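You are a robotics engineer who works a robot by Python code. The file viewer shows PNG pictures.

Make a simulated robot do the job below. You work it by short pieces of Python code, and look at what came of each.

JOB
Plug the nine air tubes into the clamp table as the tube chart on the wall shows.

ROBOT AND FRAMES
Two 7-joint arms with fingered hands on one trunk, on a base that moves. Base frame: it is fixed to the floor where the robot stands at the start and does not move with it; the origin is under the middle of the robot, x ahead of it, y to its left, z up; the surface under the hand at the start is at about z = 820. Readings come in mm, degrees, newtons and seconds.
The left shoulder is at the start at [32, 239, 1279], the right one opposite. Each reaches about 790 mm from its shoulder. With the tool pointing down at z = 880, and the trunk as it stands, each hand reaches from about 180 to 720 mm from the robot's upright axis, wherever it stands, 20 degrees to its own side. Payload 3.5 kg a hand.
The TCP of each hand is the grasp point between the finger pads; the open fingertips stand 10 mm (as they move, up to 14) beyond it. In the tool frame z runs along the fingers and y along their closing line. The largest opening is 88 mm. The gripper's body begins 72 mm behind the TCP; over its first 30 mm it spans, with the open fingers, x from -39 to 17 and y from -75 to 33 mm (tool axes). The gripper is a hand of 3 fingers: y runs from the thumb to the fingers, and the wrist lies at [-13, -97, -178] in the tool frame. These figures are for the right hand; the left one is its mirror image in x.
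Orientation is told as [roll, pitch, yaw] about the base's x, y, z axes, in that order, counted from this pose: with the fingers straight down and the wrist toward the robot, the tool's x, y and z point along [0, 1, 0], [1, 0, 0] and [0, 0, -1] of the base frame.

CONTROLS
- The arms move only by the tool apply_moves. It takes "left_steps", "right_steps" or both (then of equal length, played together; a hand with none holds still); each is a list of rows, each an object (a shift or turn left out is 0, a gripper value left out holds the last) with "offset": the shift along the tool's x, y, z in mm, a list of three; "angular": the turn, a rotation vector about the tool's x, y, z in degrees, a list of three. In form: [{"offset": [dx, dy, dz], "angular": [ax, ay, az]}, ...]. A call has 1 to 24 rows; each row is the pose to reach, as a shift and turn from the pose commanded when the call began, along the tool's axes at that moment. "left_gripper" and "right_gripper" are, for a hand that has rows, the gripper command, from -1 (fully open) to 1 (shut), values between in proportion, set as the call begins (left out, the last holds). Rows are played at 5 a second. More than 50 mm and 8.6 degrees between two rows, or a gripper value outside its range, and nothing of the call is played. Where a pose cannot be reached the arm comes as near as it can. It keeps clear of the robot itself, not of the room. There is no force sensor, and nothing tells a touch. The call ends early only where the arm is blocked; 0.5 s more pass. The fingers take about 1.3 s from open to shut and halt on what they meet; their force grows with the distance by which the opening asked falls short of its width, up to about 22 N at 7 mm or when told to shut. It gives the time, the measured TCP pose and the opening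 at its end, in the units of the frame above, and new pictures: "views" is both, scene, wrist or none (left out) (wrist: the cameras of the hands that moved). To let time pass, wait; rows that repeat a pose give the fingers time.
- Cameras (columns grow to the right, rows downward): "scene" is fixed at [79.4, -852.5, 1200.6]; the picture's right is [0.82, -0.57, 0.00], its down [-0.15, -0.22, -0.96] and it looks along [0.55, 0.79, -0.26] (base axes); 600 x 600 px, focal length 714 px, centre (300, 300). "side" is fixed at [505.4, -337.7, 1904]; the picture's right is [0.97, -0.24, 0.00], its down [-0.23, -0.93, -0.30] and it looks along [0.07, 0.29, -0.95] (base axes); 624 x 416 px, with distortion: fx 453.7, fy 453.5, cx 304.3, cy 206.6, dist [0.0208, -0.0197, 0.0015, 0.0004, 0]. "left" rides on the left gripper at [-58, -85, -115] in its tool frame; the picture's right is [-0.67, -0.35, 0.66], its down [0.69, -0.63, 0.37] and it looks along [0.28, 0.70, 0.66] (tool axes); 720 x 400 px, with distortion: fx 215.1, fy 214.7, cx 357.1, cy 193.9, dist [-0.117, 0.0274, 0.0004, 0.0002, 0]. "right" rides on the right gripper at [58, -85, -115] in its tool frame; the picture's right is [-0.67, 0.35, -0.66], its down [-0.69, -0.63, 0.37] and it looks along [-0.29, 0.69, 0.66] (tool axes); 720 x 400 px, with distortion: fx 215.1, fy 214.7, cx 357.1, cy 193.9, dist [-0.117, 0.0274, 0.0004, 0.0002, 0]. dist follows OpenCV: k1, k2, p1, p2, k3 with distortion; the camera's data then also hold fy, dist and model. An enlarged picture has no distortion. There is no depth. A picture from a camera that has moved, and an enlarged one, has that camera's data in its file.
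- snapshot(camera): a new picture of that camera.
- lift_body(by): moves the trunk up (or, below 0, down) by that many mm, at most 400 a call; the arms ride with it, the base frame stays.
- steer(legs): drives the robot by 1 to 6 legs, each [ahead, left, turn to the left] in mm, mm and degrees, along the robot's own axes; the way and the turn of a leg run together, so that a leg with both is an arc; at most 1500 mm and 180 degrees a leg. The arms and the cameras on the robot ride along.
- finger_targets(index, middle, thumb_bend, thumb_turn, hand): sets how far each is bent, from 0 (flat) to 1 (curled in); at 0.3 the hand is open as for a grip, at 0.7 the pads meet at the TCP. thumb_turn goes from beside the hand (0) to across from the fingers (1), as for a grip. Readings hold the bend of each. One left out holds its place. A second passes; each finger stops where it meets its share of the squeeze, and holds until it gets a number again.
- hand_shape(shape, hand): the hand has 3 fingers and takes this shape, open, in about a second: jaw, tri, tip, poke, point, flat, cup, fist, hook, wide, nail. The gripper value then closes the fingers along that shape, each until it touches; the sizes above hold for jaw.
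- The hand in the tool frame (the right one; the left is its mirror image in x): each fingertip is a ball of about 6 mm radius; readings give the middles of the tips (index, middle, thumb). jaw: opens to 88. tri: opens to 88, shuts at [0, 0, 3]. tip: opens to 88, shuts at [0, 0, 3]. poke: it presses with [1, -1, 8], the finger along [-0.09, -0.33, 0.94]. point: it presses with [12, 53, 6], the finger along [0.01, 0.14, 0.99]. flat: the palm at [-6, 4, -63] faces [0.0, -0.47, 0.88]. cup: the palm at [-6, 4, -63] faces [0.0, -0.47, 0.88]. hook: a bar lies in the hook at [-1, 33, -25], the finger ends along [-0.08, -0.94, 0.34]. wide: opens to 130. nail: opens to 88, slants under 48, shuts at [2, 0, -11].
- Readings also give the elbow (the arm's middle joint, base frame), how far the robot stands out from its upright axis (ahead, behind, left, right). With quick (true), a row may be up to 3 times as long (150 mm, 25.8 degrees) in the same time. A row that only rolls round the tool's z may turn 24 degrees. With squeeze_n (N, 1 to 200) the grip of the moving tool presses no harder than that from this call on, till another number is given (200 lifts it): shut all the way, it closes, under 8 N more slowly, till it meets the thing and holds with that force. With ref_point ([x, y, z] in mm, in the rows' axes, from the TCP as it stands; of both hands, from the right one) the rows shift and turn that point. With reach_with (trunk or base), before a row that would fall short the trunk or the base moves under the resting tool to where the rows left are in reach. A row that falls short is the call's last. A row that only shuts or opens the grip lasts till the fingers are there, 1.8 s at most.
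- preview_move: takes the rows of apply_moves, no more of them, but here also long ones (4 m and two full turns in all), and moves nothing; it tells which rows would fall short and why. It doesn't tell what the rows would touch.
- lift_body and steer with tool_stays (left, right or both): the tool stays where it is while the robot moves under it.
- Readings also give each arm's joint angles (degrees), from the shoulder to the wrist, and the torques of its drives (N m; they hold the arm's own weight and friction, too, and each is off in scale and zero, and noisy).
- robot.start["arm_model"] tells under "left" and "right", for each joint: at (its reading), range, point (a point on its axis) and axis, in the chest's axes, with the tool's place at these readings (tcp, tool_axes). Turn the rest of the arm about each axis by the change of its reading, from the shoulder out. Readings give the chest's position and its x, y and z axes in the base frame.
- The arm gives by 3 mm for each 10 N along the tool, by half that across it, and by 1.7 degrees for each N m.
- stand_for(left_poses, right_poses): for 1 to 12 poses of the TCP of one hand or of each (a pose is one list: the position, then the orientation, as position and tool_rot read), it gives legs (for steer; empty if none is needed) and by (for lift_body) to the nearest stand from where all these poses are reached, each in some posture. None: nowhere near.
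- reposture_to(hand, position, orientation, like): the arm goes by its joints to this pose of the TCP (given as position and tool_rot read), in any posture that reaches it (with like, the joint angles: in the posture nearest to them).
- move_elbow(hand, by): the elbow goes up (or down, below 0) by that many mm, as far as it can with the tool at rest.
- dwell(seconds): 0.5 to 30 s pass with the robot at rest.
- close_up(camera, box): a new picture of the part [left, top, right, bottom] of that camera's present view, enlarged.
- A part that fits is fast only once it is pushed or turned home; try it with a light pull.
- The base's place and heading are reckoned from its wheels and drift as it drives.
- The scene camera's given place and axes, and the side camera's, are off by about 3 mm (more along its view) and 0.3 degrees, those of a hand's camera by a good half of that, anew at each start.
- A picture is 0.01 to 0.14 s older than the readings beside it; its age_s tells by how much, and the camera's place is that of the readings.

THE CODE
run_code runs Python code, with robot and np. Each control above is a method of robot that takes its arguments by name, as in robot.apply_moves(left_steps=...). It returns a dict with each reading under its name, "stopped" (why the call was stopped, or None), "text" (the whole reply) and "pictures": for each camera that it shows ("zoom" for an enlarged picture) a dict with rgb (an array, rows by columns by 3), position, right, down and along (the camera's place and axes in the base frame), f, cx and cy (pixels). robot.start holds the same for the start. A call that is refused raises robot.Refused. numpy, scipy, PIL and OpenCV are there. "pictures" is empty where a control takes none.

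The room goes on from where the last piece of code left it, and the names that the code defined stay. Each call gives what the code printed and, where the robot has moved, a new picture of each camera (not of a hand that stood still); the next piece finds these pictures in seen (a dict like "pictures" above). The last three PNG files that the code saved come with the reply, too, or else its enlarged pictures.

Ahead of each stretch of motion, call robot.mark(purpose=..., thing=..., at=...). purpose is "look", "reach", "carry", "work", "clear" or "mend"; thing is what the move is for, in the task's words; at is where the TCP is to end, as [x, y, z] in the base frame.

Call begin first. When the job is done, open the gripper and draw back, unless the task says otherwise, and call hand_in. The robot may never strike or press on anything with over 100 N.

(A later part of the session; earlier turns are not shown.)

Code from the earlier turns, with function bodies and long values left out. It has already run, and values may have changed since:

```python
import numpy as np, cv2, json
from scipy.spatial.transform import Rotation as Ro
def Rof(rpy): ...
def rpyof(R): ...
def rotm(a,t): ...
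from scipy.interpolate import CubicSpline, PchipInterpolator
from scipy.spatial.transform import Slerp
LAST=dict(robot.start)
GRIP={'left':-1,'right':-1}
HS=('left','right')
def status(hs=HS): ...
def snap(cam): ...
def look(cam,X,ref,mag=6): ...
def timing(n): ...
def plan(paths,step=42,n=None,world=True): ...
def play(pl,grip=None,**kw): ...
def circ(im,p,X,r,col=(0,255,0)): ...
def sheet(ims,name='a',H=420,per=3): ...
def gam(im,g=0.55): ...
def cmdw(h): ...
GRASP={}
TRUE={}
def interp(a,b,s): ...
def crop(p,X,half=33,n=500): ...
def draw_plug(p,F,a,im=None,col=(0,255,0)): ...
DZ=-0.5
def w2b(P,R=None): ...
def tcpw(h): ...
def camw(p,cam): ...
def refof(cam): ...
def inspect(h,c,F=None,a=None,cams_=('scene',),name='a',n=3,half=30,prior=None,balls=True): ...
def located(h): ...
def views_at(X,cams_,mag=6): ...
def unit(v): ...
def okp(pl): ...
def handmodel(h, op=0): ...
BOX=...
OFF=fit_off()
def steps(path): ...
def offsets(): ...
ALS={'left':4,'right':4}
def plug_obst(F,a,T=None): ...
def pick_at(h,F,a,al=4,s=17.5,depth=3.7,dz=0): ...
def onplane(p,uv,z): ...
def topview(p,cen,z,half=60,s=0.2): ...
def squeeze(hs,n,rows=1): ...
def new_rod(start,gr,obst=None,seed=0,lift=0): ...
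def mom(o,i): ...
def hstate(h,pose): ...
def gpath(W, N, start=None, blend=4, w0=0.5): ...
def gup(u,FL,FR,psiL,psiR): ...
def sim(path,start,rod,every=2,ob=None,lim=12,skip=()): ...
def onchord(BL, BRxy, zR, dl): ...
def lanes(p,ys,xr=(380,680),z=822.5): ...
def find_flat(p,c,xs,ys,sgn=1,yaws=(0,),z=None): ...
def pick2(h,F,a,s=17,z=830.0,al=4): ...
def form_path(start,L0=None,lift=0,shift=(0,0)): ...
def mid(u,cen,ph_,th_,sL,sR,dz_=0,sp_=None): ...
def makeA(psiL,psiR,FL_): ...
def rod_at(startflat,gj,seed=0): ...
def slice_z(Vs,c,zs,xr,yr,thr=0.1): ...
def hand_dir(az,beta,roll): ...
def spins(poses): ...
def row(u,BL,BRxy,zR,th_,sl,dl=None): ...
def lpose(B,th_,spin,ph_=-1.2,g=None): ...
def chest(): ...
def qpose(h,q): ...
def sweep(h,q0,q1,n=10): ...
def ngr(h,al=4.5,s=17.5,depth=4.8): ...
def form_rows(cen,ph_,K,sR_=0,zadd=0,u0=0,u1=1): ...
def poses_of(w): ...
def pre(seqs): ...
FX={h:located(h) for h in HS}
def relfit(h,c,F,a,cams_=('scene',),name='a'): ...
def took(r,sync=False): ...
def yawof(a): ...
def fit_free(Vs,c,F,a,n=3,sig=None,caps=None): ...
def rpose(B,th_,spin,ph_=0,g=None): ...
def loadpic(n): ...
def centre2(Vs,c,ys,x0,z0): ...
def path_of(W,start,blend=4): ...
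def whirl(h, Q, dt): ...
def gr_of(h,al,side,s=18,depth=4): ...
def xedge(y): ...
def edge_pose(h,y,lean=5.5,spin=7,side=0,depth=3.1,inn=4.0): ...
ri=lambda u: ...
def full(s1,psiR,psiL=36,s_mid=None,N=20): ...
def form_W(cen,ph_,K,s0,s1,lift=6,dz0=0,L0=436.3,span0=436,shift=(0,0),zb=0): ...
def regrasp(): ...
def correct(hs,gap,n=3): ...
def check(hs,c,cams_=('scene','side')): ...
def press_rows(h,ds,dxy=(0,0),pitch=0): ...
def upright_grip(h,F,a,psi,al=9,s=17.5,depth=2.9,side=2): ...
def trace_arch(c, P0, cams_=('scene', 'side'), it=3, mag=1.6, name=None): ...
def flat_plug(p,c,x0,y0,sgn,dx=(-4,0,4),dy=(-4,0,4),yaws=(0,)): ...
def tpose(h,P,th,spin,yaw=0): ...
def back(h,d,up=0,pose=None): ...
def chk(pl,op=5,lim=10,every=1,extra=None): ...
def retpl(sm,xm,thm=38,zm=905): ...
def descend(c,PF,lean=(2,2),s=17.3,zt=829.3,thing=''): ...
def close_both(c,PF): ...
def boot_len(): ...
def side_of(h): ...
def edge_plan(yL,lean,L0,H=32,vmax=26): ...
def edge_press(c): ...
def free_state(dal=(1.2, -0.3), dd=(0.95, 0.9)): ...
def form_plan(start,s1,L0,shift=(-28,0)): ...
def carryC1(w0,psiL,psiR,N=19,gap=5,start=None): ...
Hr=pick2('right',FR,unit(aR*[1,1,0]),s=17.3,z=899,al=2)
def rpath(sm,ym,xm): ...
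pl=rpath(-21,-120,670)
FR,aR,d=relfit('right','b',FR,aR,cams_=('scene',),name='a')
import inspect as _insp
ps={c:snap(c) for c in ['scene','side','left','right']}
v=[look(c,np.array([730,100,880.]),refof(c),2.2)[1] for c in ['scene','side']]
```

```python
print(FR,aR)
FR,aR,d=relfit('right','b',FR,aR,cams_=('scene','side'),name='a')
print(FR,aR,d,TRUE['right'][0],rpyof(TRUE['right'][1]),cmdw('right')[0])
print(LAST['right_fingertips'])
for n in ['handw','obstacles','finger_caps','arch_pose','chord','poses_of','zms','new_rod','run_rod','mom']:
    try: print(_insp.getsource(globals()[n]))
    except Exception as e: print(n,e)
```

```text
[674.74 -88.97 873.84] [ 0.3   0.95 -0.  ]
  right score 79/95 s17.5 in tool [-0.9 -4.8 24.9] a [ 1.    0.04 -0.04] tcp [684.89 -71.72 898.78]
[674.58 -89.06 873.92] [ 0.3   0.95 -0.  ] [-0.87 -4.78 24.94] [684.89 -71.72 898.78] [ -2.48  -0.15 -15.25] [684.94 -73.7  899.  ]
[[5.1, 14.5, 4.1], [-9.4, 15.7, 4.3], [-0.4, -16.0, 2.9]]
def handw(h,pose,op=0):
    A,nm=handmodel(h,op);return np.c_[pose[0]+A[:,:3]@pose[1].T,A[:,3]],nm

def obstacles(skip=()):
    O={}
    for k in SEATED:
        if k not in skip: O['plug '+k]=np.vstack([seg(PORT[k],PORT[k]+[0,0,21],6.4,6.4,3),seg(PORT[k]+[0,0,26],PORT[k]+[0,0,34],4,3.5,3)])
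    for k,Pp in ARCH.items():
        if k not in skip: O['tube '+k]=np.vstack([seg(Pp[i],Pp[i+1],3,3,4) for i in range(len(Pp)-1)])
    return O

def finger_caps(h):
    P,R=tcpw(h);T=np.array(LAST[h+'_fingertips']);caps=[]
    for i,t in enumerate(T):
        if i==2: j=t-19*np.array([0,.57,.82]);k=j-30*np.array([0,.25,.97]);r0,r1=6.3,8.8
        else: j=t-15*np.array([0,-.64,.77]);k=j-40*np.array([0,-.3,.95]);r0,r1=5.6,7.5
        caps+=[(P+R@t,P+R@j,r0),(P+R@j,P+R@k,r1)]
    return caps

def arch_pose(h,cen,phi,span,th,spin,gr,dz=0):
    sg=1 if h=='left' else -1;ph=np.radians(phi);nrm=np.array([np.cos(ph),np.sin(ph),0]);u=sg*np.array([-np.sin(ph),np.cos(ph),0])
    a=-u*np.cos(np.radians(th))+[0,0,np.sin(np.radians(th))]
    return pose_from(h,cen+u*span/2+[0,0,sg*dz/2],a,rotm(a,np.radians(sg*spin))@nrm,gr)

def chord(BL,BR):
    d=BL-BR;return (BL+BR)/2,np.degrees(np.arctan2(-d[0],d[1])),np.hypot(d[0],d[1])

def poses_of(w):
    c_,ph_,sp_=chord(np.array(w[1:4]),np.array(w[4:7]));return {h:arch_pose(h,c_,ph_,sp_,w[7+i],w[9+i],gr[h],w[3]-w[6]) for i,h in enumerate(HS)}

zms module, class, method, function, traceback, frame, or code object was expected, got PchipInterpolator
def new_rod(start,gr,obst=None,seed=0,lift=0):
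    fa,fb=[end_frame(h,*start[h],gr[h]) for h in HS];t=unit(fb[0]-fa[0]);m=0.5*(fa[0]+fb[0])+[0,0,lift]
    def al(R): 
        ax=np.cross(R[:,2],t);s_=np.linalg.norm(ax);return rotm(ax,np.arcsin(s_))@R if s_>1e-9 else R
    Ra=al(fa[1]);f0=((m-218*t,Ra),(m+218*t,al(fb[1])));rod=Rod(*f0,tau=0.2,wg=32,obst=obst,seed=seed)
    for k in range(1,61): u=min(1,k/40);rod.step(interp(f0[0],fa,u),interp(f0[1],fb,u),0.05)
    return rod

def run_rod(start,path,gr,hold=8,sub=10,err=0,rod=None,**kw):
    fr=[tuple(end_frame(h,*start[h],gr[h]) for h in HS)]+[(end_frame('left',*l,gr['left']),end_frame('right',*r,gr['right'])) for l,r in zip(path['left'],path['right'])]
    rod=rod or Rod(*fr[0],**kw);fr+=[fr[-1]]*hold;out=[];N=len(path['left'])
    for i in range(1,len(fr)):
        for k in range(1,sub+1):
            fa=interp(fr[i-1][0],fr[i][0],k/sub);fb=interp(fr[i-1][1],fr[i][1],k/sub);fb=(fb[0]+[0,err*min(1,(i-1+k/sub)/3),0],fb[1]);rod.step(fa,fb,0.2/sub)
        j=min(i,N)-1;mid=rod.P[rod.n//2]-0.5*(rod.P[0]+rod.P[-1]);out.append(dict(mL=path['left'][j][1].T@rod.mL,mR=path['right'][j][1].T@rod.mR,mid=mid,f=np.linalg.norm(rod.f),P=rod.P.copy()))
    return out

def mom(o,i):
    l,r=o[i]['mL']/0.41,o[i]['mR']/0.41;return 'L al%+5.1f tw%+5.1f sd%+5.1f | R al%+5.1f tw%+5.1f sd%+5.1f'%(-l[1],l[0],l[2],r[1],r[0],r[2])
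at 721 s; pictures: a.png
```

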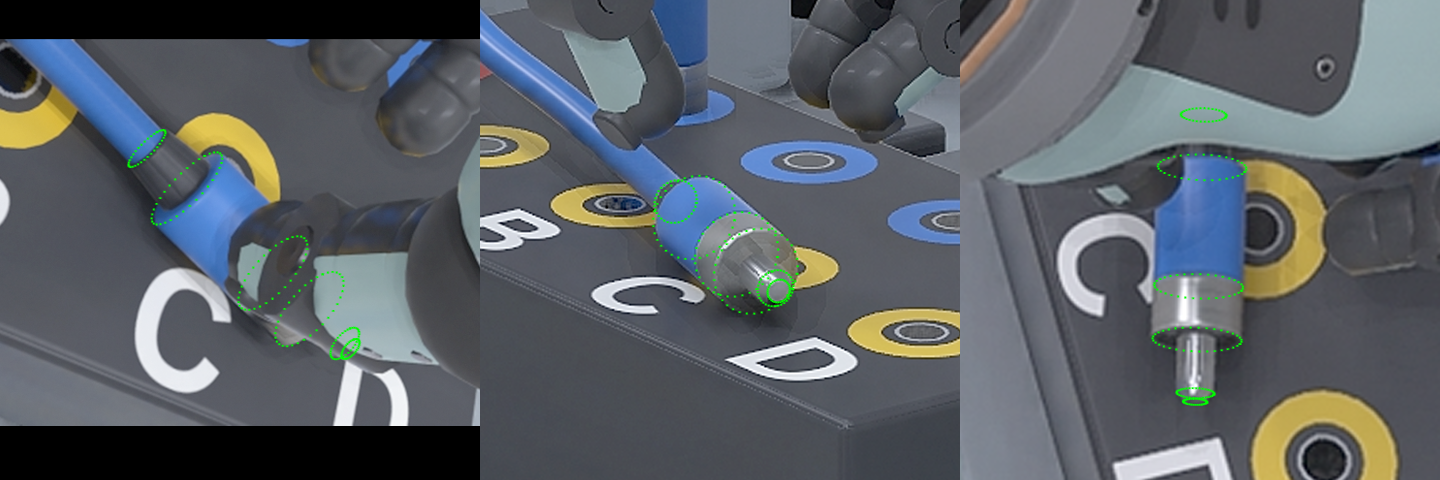

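```python
h='right';o=offsets()[h]
Pg,Rg=pick2(h,FR,unit(aR*[1,1,0]),s=17.3,z=877.2,al=2)
print(o[0],Pg,rpyof(Rg))
P0,R0_=cmdw(h);ox=np.r_[np.clip(o[0][:2],-1.5,1.5)*0.8,0];H=P0[2]-Pg[2]
rows=[(np.r_[P0[:2]+(Pg+ox-P0)[:2]*min(1,u*2.2),Pg[2]+H*(1-u)],interp((P0,R0_),(P0,Rg),min(1,u*2.2))[1]) for u in (0.25,0.55,0.85,1)]
robot.mark(purpose='mend',thing='blue tube C-1, valve plug',at=[float(v) for v in Pg])
play({h:[w2b(*p) for p in rows]})
FR,aR,d=relfit('right','b',FR,aR,cams_=('scene','side'),name='a')
print(LAST['time_s'])
```

```text
[ 0.05 -1.98  0.22] [680.1  -72.51 877.2 ] [ -2.     0.   -17.46]
  right score 71/89 s17.5 in tool [-0.8  0.8  4.2] a [ 1.    0.   -0.04] tcp [679.21 -71.19 877.97]
722.0
at 722 s; pictures: scene, right, side, a.png
```

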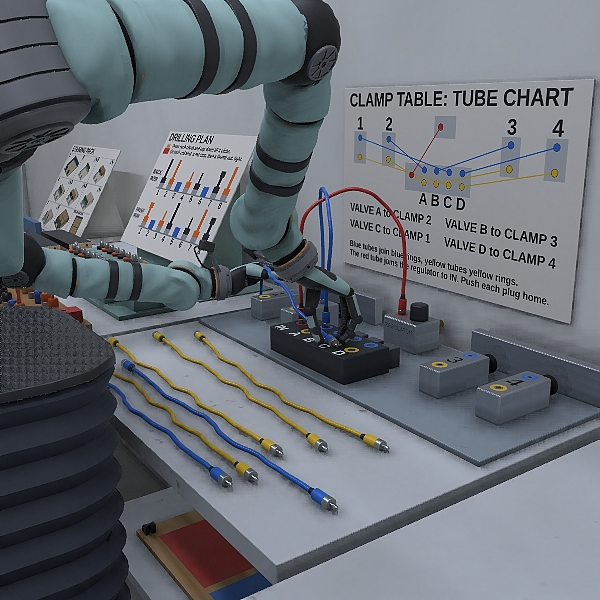

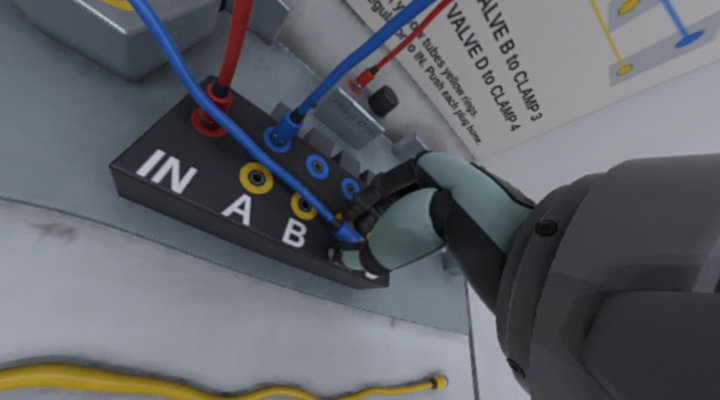

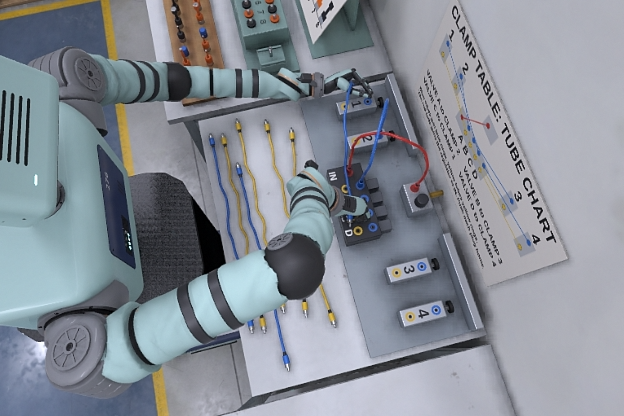

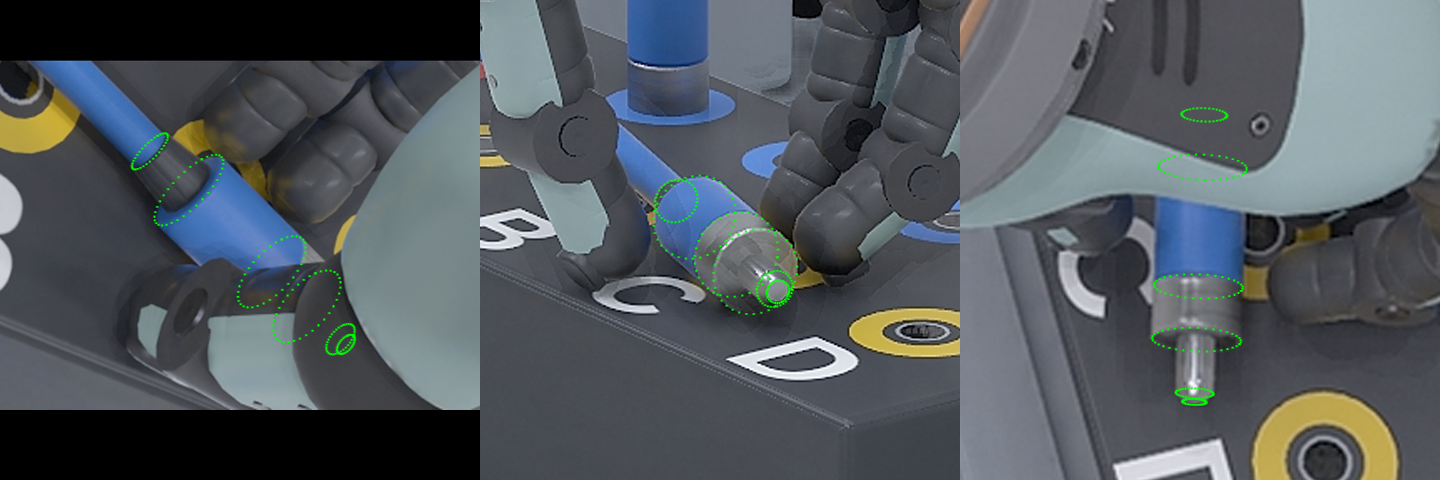

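```python
Er=edge_pose('right',-284,lean=6,spin=11.5,side=2,depth=2.1,inn=3.3)
Pr,Rr=cmdw('right');Pl,Rl=cmdw('left')
def keyp(keys,N):
    us=np.array([k[0] for k in keys]);f=PchipInterpolator(us,np.array([k[1][0] for k in keys]),axis=0);sl=Slerp(us,Ro.from_matrix(np.array([k[1][1] for k in keys])))
    return [(f(min(u,1)),sl(min(u,1)).as_matrix()) for u in timing(N)]
ri=lambda u:interp((Pr,Rr),Er,u)[1]
KL=[(0,(Pl,Rl)),(0.14,back('left',22,26)),(0.4,tpose('left',[728,200,942],68,16)),(0.68,tpose('left',[655,165,918],42,-10)),(0.9,tpose('left',[645,130,868],11,-3)),(1,tpose('left',[648,120,846],2,0))]
KR=[(0,(Pr,Rr)),(0.14,(Pr+[0,0,7],Rr)),(0.4,(np.array([670,-100,890.]),ri(0.2))),(0.68,(np.array([652,-195,884.]),ri(0.65))),(0.9,(np.array([646,-272,852.]),ri(0.95))),(1,(Er[0]+[0.2,-1,2.7],Er[1]))]
for N in (18,20,22):
    path={'left':keyp(KL,N),'right':keyp(KR,N)};print(N,steps({h:[cmdw(h)]+path[h] for h in HS}))
N=20;path={'left':keyp(KL,N),'right':keyp(KR,N)}
pl={h:[w2b(*p) for p in path[h]] for h in HS};print(okp(pl));chk(pl,op=0,lim=12)
for i in range(0,N,2):
    l=path['left'][i];print(i,(l[0]-30*l[1][:,2]).round(),path['right'][i][0].round(),round(np.linalg.norm(l[0]-30*l[1][:,2]-path['right'][i][0])))
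```

```text
18 {'left': (np.float64(20.8), np.float64(8.6)), 'right': (np.float64(25.9), np.float64(2.2))}
20 {'left': (np.float64(18.6), np.float64(7.7)), 'right': (np.float64(23.0), np.float64(1.9))}
22 {'left': (np.float64(16.8), np.float64(7.0)), 'right': (np.float64(21.0), np.float64(1.8))}
(True, 'every row is in reach')
  left [(18, (10.6, 'middle', 'plate')), (19, (6.3, 'middle', 'plate'))]
  right [(0, (-0.7, 'index', 'valve')), (1, (2.2, 'index', 'valve')), (2, (4.4, 'index', 'valve')), (3, (6.2, 'index', 'valve')), (4, (7.9, 'index', 'valve')), (5, (9.4, 'index', 'valve')), (6, (10.3, 'index', 'valve')), (7, (10.7, 'index', 'valve')), (8, (10.5, 'thumb', 'valve')), (9, (10.0, 'index', 'valve')), (17, (9.0, 'index', 'plate')), (18, (3.7, 'index', 'plate')), (19, (0.9, 'index', 'plate'))]
0 [788. 245. 906.] [680. -74. 879.] 338
2 [776. 257. 925.] [680. -74. 884.] 347
4 [758. 250. 939.] [678. -79. 887.] 343
6 [731. 234. 950.] [673. -92. 890.] 337
8 [706. 219. 954.] [ 667. -113.  890.] 340
10 [678. 204. 950.] [ 659. -150.  888.] 360
12 [661. 186. 941.] [ 652. -192.  884.] 383
14 [652. 163. 925.] [ 649. -233.  873.] 400
16 [647. 139. 901.] [ 646. -269.  854.] 410
18 [647. 124. 881.] [ 645. -283.  841.] 409
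at 722 s; pictures: scene, side
```

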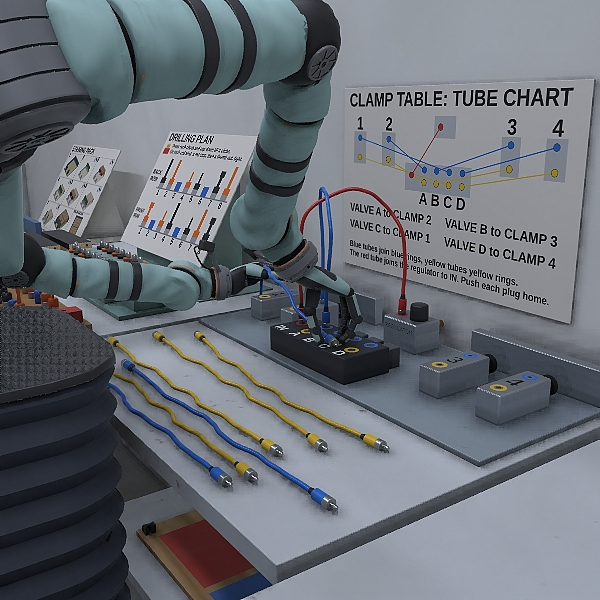

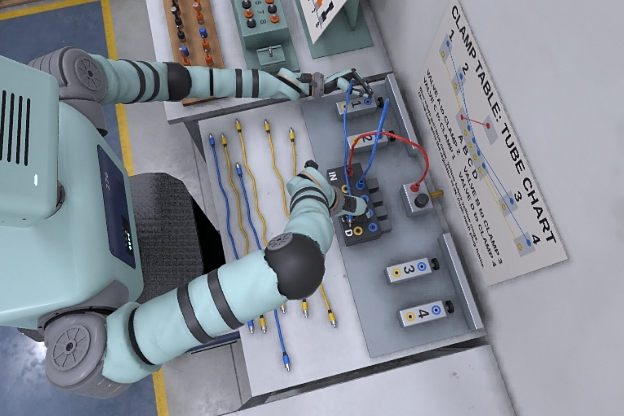

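```python
KR=[(0,(Pr,Rr)),(0.24,(Pr+[0,0,0.3],Rr)),(0.34,(Pr+[-2,-5,7],ri(0.05))),(0.48,(np.array([667,-115,889.]),ri(0.25))),(0.7,(np.array([651,-205,882.]),ri(0.68))),(0.9,(np.array([646,-274,851.]),ri(0.95))),(1,(Er[0]+[0.2,-1,2.7],Er[1]))]
N=19;path={'left':keyp(KL,N),'right':keyp(KR,N)};print(steps({h:[cmdw(h)]+path[h] for h in HS}))
pl={h:[w2b(*p) for p in path[h]] for h in HS};assert okp(pl)[0]
robot.mark(purpose='mend',thing='blue tube C-1, lay it at the plate edge',at=[float(v) for v in Er[0]])
squeeze(['right'],6);squeeze(['right'],10)
if LAST['right_opening']>9:
    play(pl)
    status()
```

```text
{'left': (np.float64(19.8), np.float64(8.2)), 'right': (np.float64(25.3), np.float64(2.5))}
 squeeze 6 right open 4.0 tips [[4.7, 10.9, 5.3], [-9.9, 10.0, 4.2], [0.7, -12.8, 2.2]] pos [680.3, -71.7, 879.6] [('right_bend', [0.62, 0.65, 0.66, 1.0])] time_s: 723.0
 squeeze 10 right open 3.9 tips [[4.8, 9.5, 4.1], [-8.6, 8.2, 4.0], [-0.8, -10.9, 2.6]] pos [679.9, -71.2, 879.2] [('right_bend', [0.65, 0.67, 0.67, 1.0])] time_s: 723.7
at 724 s; pictures: scene, right, side
```

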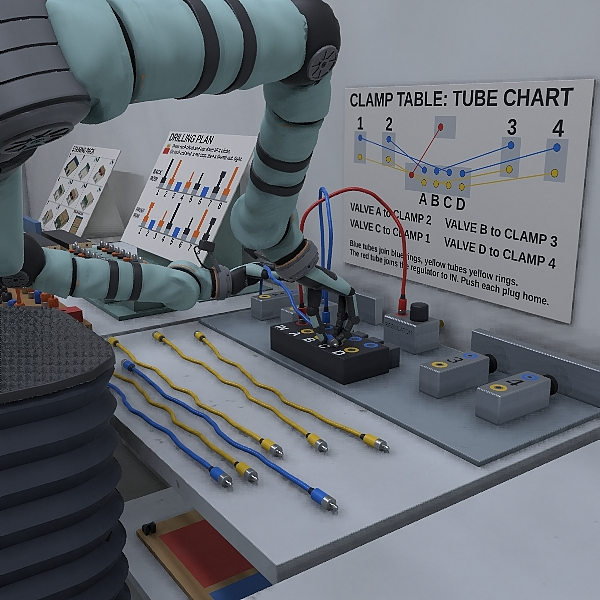

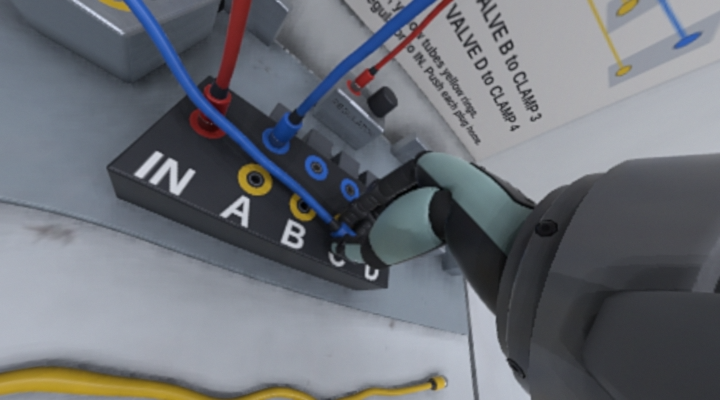

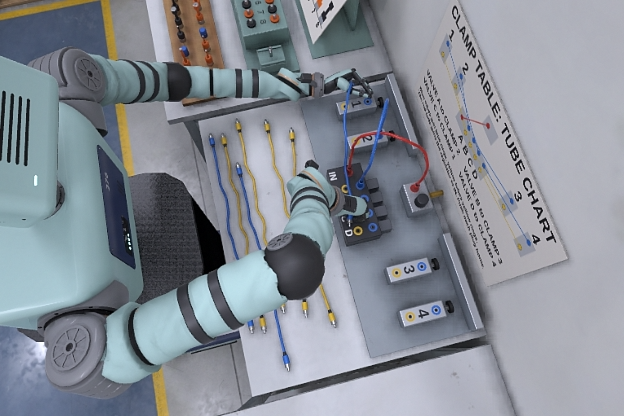

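```python
FR,aR=inspect('right','b',FR,aR,cams_=('scene','side'),name='a')
print(LAST['time_s'],TRUE['right'][0],cmdw('right')[0])
```

```text
pnp right 5 d [-0.39  0.56 -0.7  -0.    0.04  0.02] rms 0.24
  right score 51/60 {'right': 26, 'scene': 21, 'side': 13} off [-0.05 -0.11  0.09 -0.04 -0.15  0.1 ] sd [0.15 0.19 0.19 0.2  0.23]
    F [673.12 -88.4  873.75] a [ 0.33  0.94 -0.  ] | s at TCP 18.1 yz [-1.18  4.3 ] alpha 2.0 side 1.7
723.7 [680.25 -71.5  878.  ] [680.14 -73.71 877.2 ]
at 727 s; pictures: a.png
```

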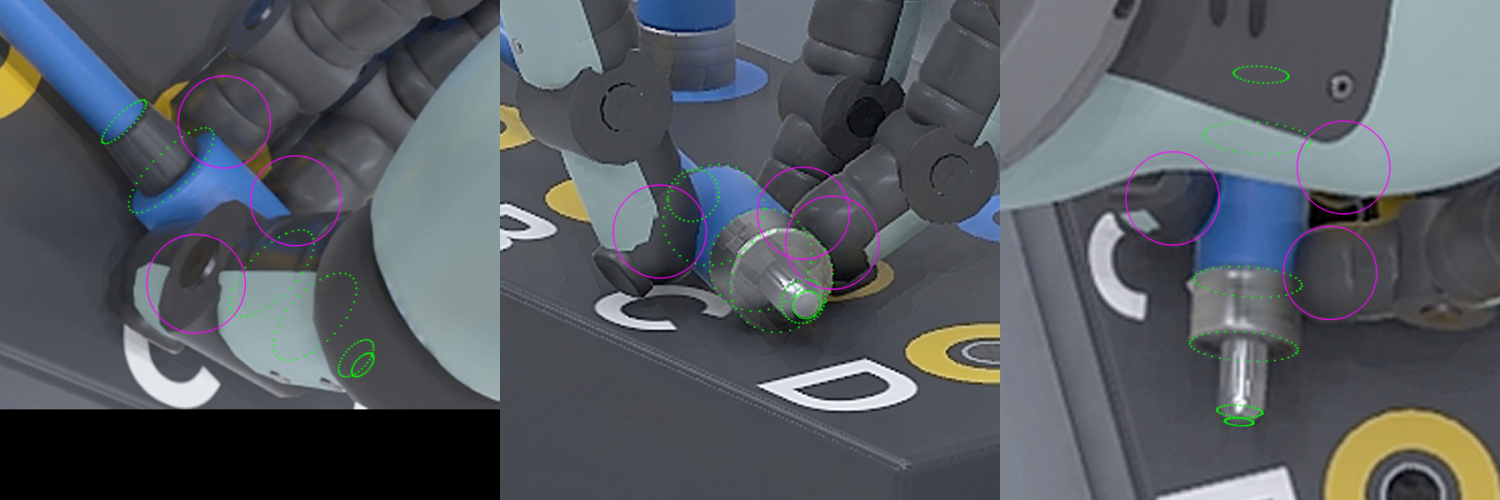

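```python
play(pl)
status()
v=[look(c,np.array([650,150,850.]),refof(c),3)[1] for c in ['scene','side']]
sheet([gam(p['rgb'],0.8) for p in v],'b',H=600,per=2)
if LAST['right_opening']>2: inspect('right','b',name='a')
```

```text
t 732.0 stopped None base [159.8, -41.2, -0.0] chest [157.5, -42.6, 1210.1]
  left [645.9, 121.9, 847.5] [-2.1, -0.1, 0.3] open 0.0 q [94.0, 47.4, -124.3, 108.6, 40.8, -55.0, 137.5] elbow [486.8, 318.9, 1244.0] cmd [646.81 120.71 846.5 ] [-2.    0.    0.11]
  right [644.4, -283.2, 839.3] [-6.5, -11.4, 2.3] open 0.0 q [84.1, 57.4, -122.0, 112.9, 24.6, -68.7, 138.9] elbow [459.0, -459.1, 1216.9] cmd [ 644.51 -284.06  839.1 ] [ -6.41 -11.49   2.15]
at 732 s; pictures: scene, right, left, side, b.png
```

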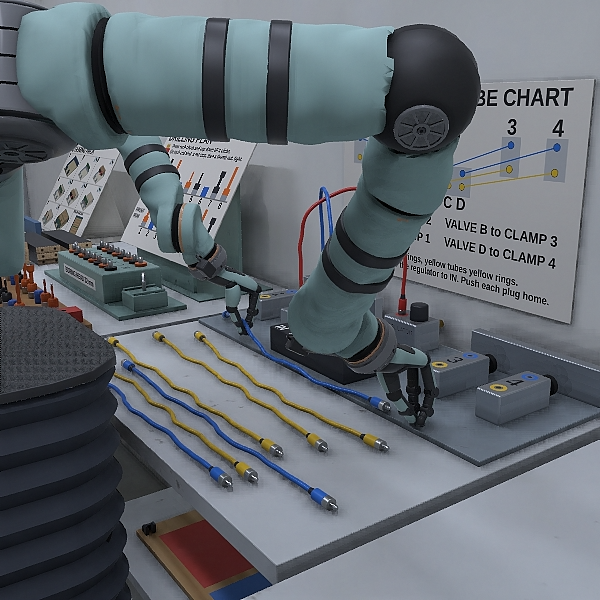

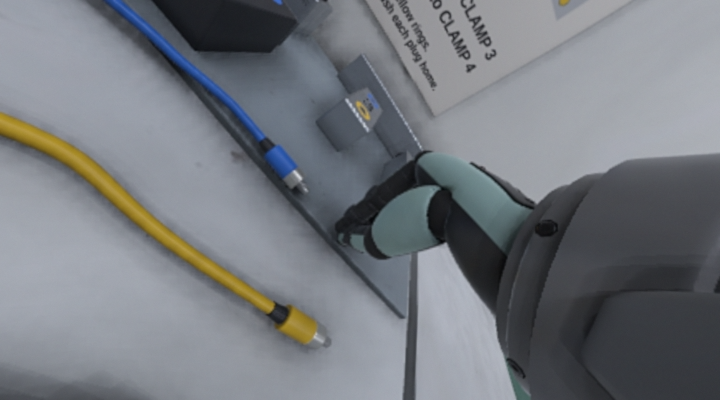

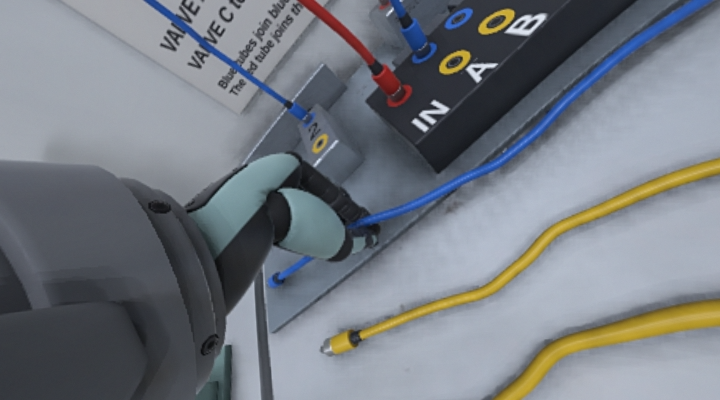

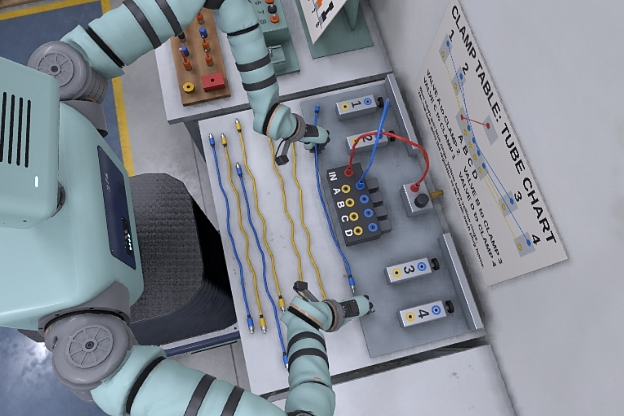

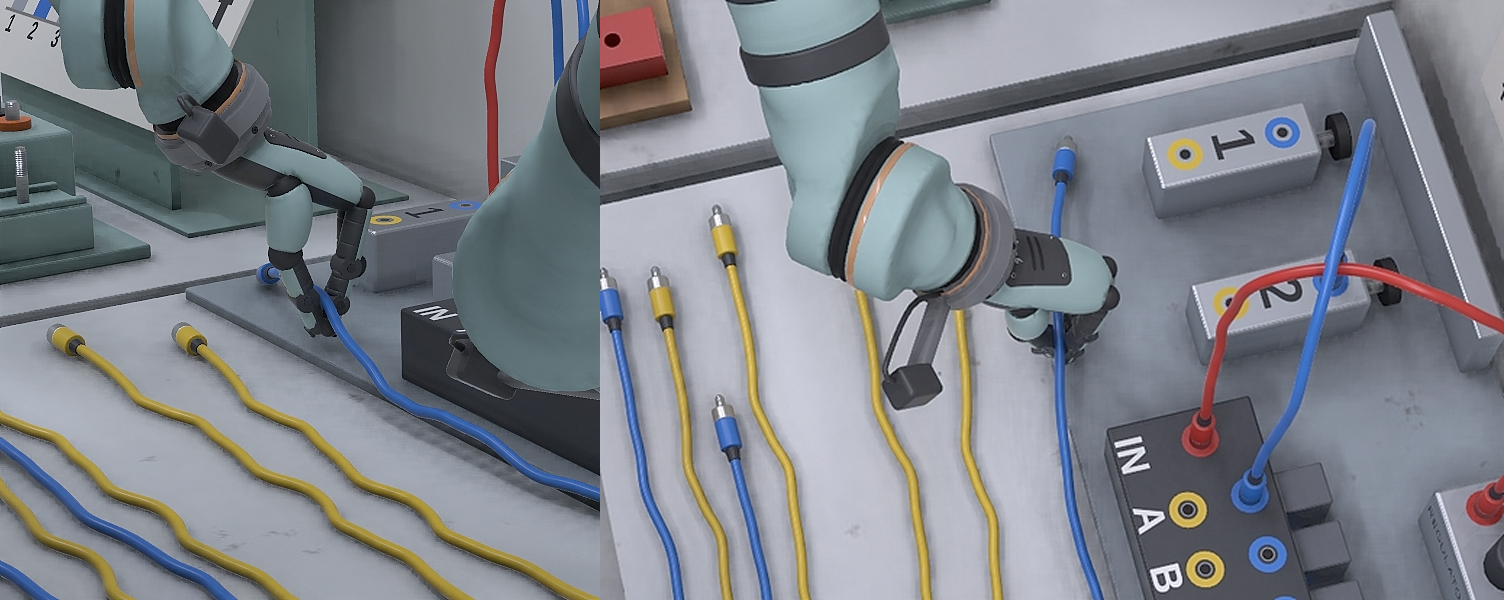

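```python
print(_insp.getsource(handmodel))
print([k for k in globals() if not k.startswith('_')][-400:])
print({k:v for k,v in LAST.items() if 'right' in k})
P,R=tcpw('right')
v=[look(c,P+[0,0,25],refof(c),6)[1] for c in ['scene','side']]
sheet([crop(p,P+[0,0,25],50,800)['rgb'] for p in v],'a',H=800,per=2)
```

```text
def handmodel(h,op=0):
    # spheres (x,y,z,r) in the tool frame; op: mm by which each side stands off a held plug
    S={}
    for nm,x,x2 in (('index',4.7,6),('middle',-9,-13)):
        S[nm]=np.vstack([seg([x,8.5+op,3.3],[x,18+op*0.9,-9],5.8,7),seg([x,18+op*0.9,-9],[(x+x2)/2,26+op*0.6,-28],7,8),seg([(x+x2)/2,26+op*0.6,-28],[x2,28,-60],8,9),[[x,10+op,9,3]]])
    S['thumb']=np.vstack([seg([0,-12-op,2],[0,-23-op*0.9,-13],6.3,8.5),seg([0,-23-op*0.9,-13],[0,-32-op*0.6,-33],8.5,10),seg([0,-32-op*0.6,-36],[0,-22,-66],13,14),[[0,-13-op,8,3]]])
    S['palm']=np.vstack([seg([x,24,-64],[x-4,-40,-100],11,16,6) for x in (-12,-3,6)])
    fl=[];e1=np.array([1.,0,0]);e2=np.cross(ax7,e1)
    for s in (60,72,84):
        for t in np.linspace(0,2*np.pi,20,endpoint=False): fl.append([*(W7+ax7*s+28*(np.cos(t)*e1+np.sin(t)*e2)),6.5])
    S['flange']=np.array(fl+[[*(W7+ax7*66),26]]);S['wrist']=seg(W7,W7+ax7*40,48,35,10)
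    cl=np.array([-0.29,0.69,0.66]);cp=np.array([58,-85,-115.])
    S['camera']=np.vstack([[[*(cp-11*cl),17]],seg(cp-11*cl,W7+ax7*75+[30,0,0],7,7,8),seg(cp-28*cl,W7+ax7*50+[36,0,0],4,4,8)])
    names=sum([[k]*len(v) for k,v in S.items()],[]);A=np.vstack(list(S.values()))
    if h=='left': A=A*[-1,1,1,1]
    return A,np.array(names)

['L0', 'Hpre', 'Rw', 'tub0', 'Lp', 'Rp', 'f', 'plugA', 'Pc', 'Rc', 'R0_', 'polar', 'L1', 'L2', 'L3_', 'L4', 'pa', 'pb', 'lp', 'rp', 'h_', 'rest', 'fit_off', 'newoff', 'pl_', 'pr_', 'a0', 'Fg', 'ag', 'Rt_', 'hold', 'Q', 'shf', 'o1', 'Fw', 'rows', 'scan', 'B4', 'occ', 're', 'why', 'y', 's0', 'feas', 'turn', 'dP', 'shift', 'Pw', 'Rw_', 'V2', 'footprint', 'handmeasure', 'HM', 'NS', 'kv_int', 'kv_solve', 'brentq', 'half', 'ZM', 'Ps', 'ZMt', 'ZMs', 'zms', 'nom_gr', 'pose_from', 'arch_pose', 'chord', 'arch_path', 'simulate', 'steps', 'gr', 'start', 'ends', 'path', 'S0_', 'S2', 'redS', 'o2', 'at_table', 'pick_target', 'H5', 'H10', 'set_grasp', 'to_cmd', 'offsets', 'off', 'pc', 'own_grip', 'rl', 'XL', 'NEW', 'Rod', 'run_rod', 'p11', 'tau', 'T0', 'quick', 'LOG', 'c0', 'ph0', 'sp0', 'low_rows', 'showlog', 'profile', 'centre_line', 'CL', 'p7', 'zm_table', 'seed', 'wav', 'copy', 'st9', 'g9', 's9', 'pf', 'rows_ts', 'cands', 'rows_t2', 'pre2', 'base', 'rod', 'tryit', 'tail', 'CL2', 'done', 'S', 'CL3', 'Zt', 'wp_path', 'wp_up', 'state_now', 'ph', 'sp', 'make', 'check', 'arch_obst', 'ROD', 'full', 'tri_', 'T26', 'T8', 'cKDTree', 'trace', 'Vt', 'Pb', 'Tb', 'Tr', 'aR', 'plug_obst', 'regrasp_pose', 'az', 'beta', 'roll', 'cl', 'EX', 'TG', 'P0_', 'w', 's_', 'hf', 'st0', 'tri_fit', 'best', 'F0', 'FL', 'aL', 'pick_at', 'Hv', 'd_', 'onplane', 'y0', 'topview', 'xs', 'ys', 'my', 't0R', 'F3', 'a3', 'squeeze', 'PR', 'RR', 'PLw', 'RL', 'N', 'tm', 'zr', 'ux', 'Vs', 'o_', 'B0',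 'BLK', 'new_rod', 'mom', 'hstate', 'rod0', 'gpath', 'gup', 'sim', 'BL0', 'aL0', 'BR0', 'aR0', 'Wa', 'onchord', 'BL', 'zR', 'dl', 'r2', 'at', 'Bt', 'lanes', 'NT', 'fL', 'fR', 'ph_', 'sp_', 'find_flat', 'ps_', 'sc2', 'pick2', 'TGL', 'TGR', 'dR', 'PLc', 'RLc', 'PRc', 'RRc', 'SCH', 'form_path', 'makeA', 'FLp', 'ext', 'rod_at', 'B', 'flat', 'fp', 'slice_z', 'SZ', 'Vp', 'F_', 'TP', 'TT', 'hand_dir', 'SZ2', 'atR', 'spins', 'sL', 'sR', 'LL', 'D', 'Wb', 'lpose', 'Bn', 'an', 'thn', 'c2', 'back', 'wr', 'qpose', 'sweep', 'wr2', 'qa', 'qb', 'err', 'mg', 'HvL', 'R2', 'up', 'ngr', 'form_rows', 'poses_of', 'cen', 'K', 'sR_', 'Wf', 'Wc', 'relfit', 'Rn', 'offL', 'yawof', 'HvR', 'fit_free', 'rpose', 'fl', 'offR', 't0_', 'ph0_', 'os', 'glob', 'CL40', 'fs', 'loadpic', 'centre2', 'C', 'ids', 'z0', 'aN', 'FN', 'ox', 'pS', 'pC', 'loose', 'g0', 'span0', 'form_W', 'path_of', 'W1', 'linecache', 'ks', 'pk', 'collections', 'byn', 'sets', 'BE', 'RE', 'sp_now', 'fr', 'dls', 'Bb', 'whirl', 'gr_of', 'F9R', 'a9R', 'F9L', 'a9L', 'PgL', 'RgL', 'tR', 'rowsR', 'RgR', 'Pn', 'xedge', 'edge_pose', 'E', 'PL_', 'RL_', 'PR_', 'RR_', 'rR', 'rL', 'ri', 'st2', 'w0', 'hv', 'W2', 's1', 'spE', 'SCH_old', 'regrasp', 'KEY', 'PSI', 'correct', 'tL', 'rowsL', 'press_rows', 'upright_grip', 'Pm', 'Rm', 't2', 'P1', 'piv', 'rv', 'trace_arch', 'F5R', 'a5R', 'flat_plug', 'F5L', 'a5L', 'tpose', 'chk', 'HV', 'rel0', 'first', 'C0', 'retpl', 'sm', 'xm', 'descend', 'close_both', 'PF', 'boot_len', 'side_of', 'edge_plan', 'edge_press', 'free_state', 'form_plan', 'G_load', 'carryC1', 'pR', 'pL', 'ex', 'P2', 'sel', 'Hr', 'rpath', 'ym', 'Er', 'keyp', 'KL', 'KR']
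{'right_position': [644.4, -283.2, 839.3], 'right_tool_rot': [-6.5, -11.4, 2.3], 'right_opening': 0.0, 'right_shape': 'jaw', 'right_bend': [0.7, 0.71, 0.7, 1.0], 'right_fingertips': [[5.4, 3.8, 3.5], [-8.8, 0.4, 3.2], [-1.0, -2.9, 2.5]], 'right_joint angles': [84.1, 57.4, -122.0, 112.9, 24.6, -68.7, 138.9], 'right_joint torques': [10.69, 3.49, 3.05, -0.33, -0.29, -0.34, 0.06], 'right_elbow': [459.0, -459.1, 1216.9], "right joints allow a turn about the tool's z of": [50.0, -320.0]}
at 732 s; pictures: a.png
```

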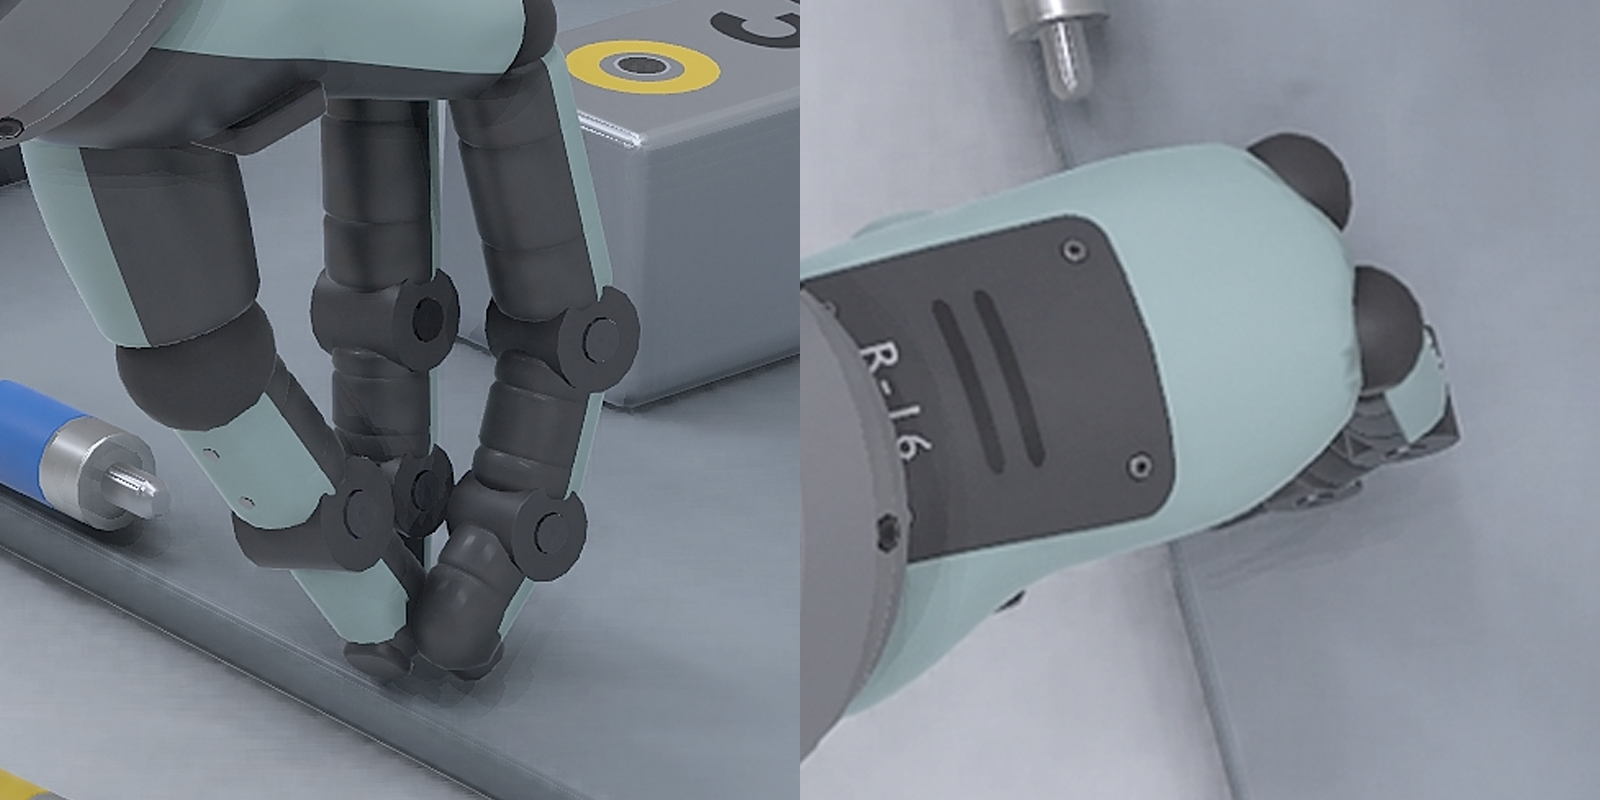

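```python
for h in HS: FX[h]=located(h)
def findplug(c,X,a0,cams_,z=833.8,R=(-8,0,8)):
    Vs=views_at(X,cams_,6);best=None
    for dx in R:
        for dy in R:
            F0=np.array([X[0]+dx,X[1]+dy,z])-17*a0
            try: F,a,s_,n_=fit_free(Vs,c,F0,a0,n=1)
            except Exception as e: continue
            if best is None or s_>best[2]: best=(F,a,s_,n_)
    F,a,s_,n_=fit_free(Vs,c,best[0],best[1]);print(F,a,s_,n_)
    return F,a,[draw_plug(crop(v,F+15*a,35,420),F,a) for v in Vs]
pS=camw(snap('side'),'side')
XR=onplane(pS,(352,284),833.8);XL=onplane(pS,(316.5,109),833.8);print(XR,XL)
```

```text
[ 645.26 -222.28  833.8 ] [680.42 243.52 833.8 ]
at 732 s; pictures: 4840_zoom.png, 4842_zoom.png, 4843_zoom.png
```

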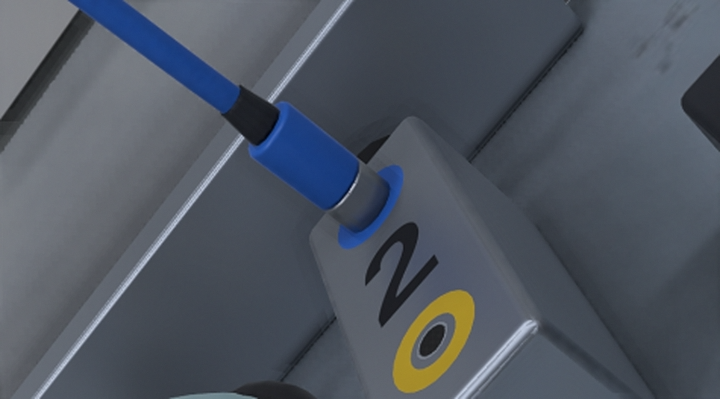

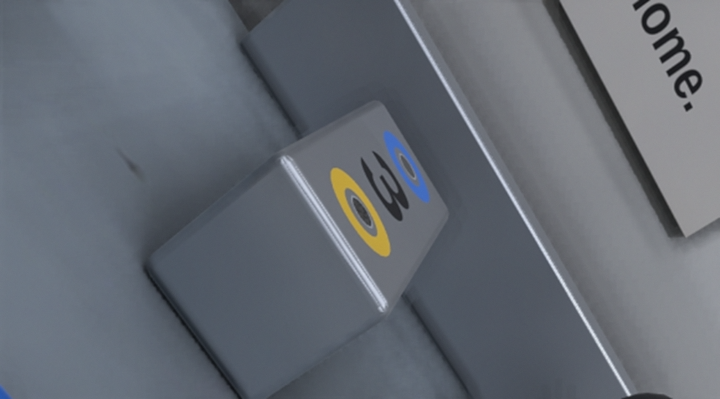

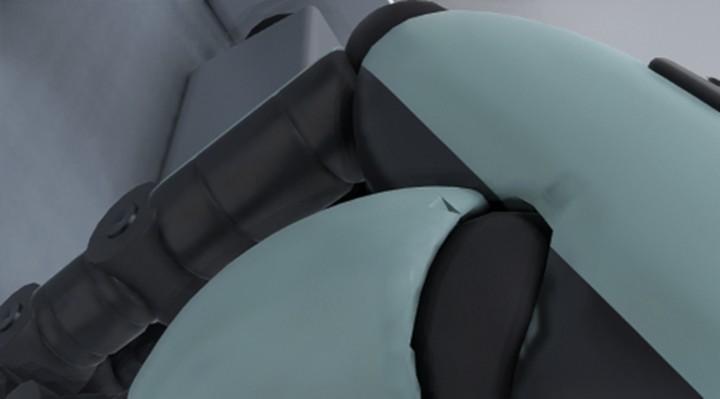

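```python
FR,aR,i1=findplug('b',XR,unit(np.array([-0.05,1,0.])),['side','scene','right'],R=(-4,0,4))
FL,aL,i2=findplug('b',XL,unit(np.array([-0.3,-1,0.])),['side','scene','left'],R=(-4,0,4))
sheet(i1+i2,'a',H=420,per=3)
```

```text
[ 644.34 -233.92  835.16] [ 0.07  1.   -0.06] 100.5383091116274 128
[686.55 254.54 833.61] [-0.35 -0.88  0.31] 97.24477320528007 130
at 732 s; pictures: a.png
```

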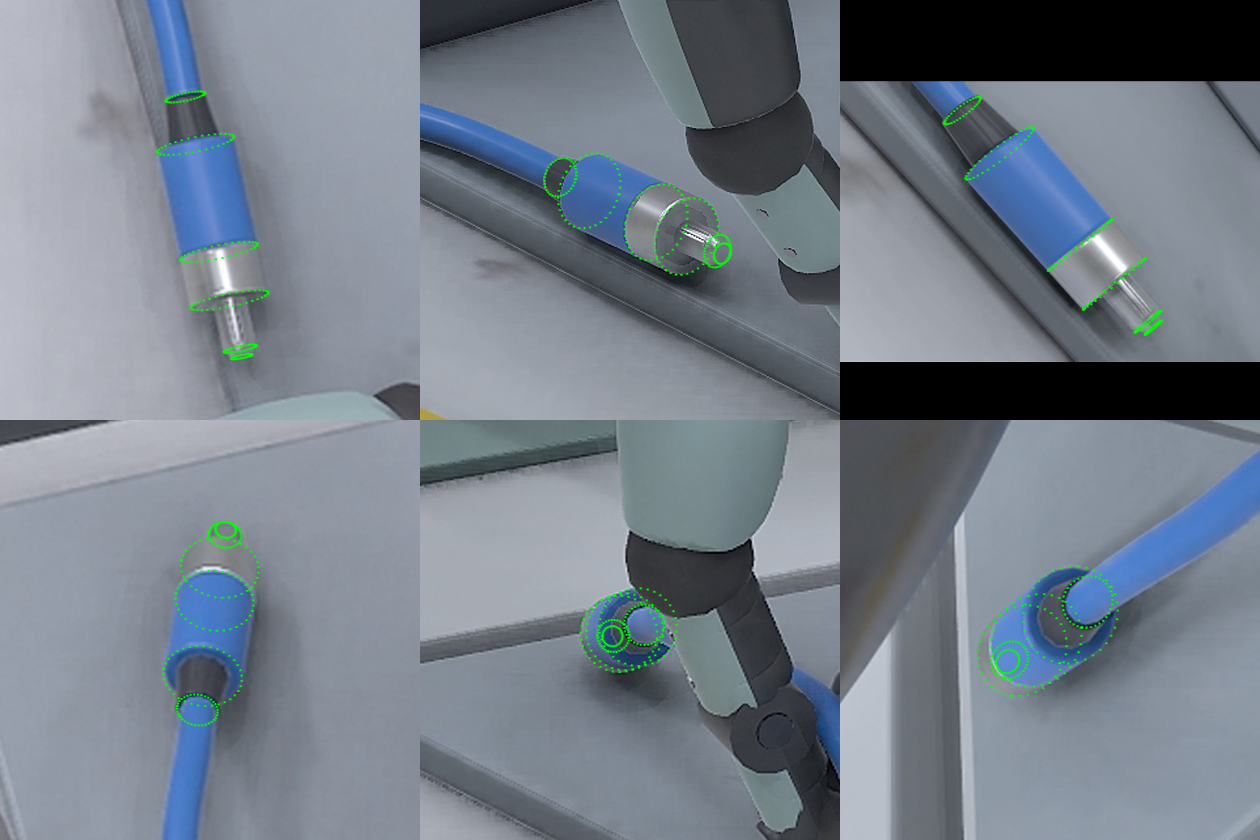

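```python
Pc_=FR+17.3*aR;Rg=rotm([0,1,0],np.radians(-11.5))@Rof([-2,0,-3]);Pg=Pc_-Rg@[0,0,2.6]
P0,R0_=cmdw('right')
robot.mark(purpose='mend',thing='blue tube C-1, valve plug',at=[float(v) for v in Pg+[0,0,30]])
pl=plan({'right':[(P0+[0,8,20],R0_),(Pg+[-3,0,30],Rg)]},step=30);play(pl,grip={'right':0.57})
FT=[]
def ft(h,**k):
    r=took(robot.finger_targets(hand=h,**k));print(k,LAST[h+'_bend'],LAST[h+'_fingertips'],LAST[h+'_opening'],LAST['time_s']);return r
def fpic(h,half=45,cams_=('scene',)):
    P,R=tcpw(h);X=P-18*R[:,2];ims=[]
    for c in cams_:
        p=look(c,X,refof(c),6 if c not in HS else 3)[1];q=crop(p,X,half,600);im=q['rgb'].copy()
        for t in P+np.array(LAST[h+'_fingertips'])@R.T: circ(im,q,t,5.6,(255,0,255))
        ims.append(im);FT.append((h,c,p,(P,R),LAST[h+'_bend'],LAST[h+'_fingertips']))
    return ims
ims=fpic('right');print(LAST['right_bend'],LAST['right_fingertips'])
ft('right',index=0.8,middle=0.8,thumb_bend=0.5);ims+=fpic('right')
ft('right',index=0.9,middle=0.9);ims+=fpic('right')
sheet(ims,'a',H=600,per=3)
```

```text
[0.62, 0.62, 0.62, 1.0] [[4.7, 15.2, 3.2], [-8.5, 14.7, 3.5], [-0.1, -16.3, 3.4]]
{'index': 0.8, 'middle': 0.8, 'thumb_bend': 0.5} [0.76, 0.77, 0.6, 1.0] [[4.2, -4.7, -4.9], [-8.2, -3.8, -7.2], [-1.9, -29.4, 3.0]] 10.3 735.2
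{'index': 0.9, 'middle': 0.9} [0.81, 0.85, 0.45, 1.0] [[3.7, -10.7, -12.5], [-8.6, -14.5, -20.1], [-1.9, -29.4, 3.0]] 8.8 736.5
at 736 s; pictures: scene, right, side, a.png
```

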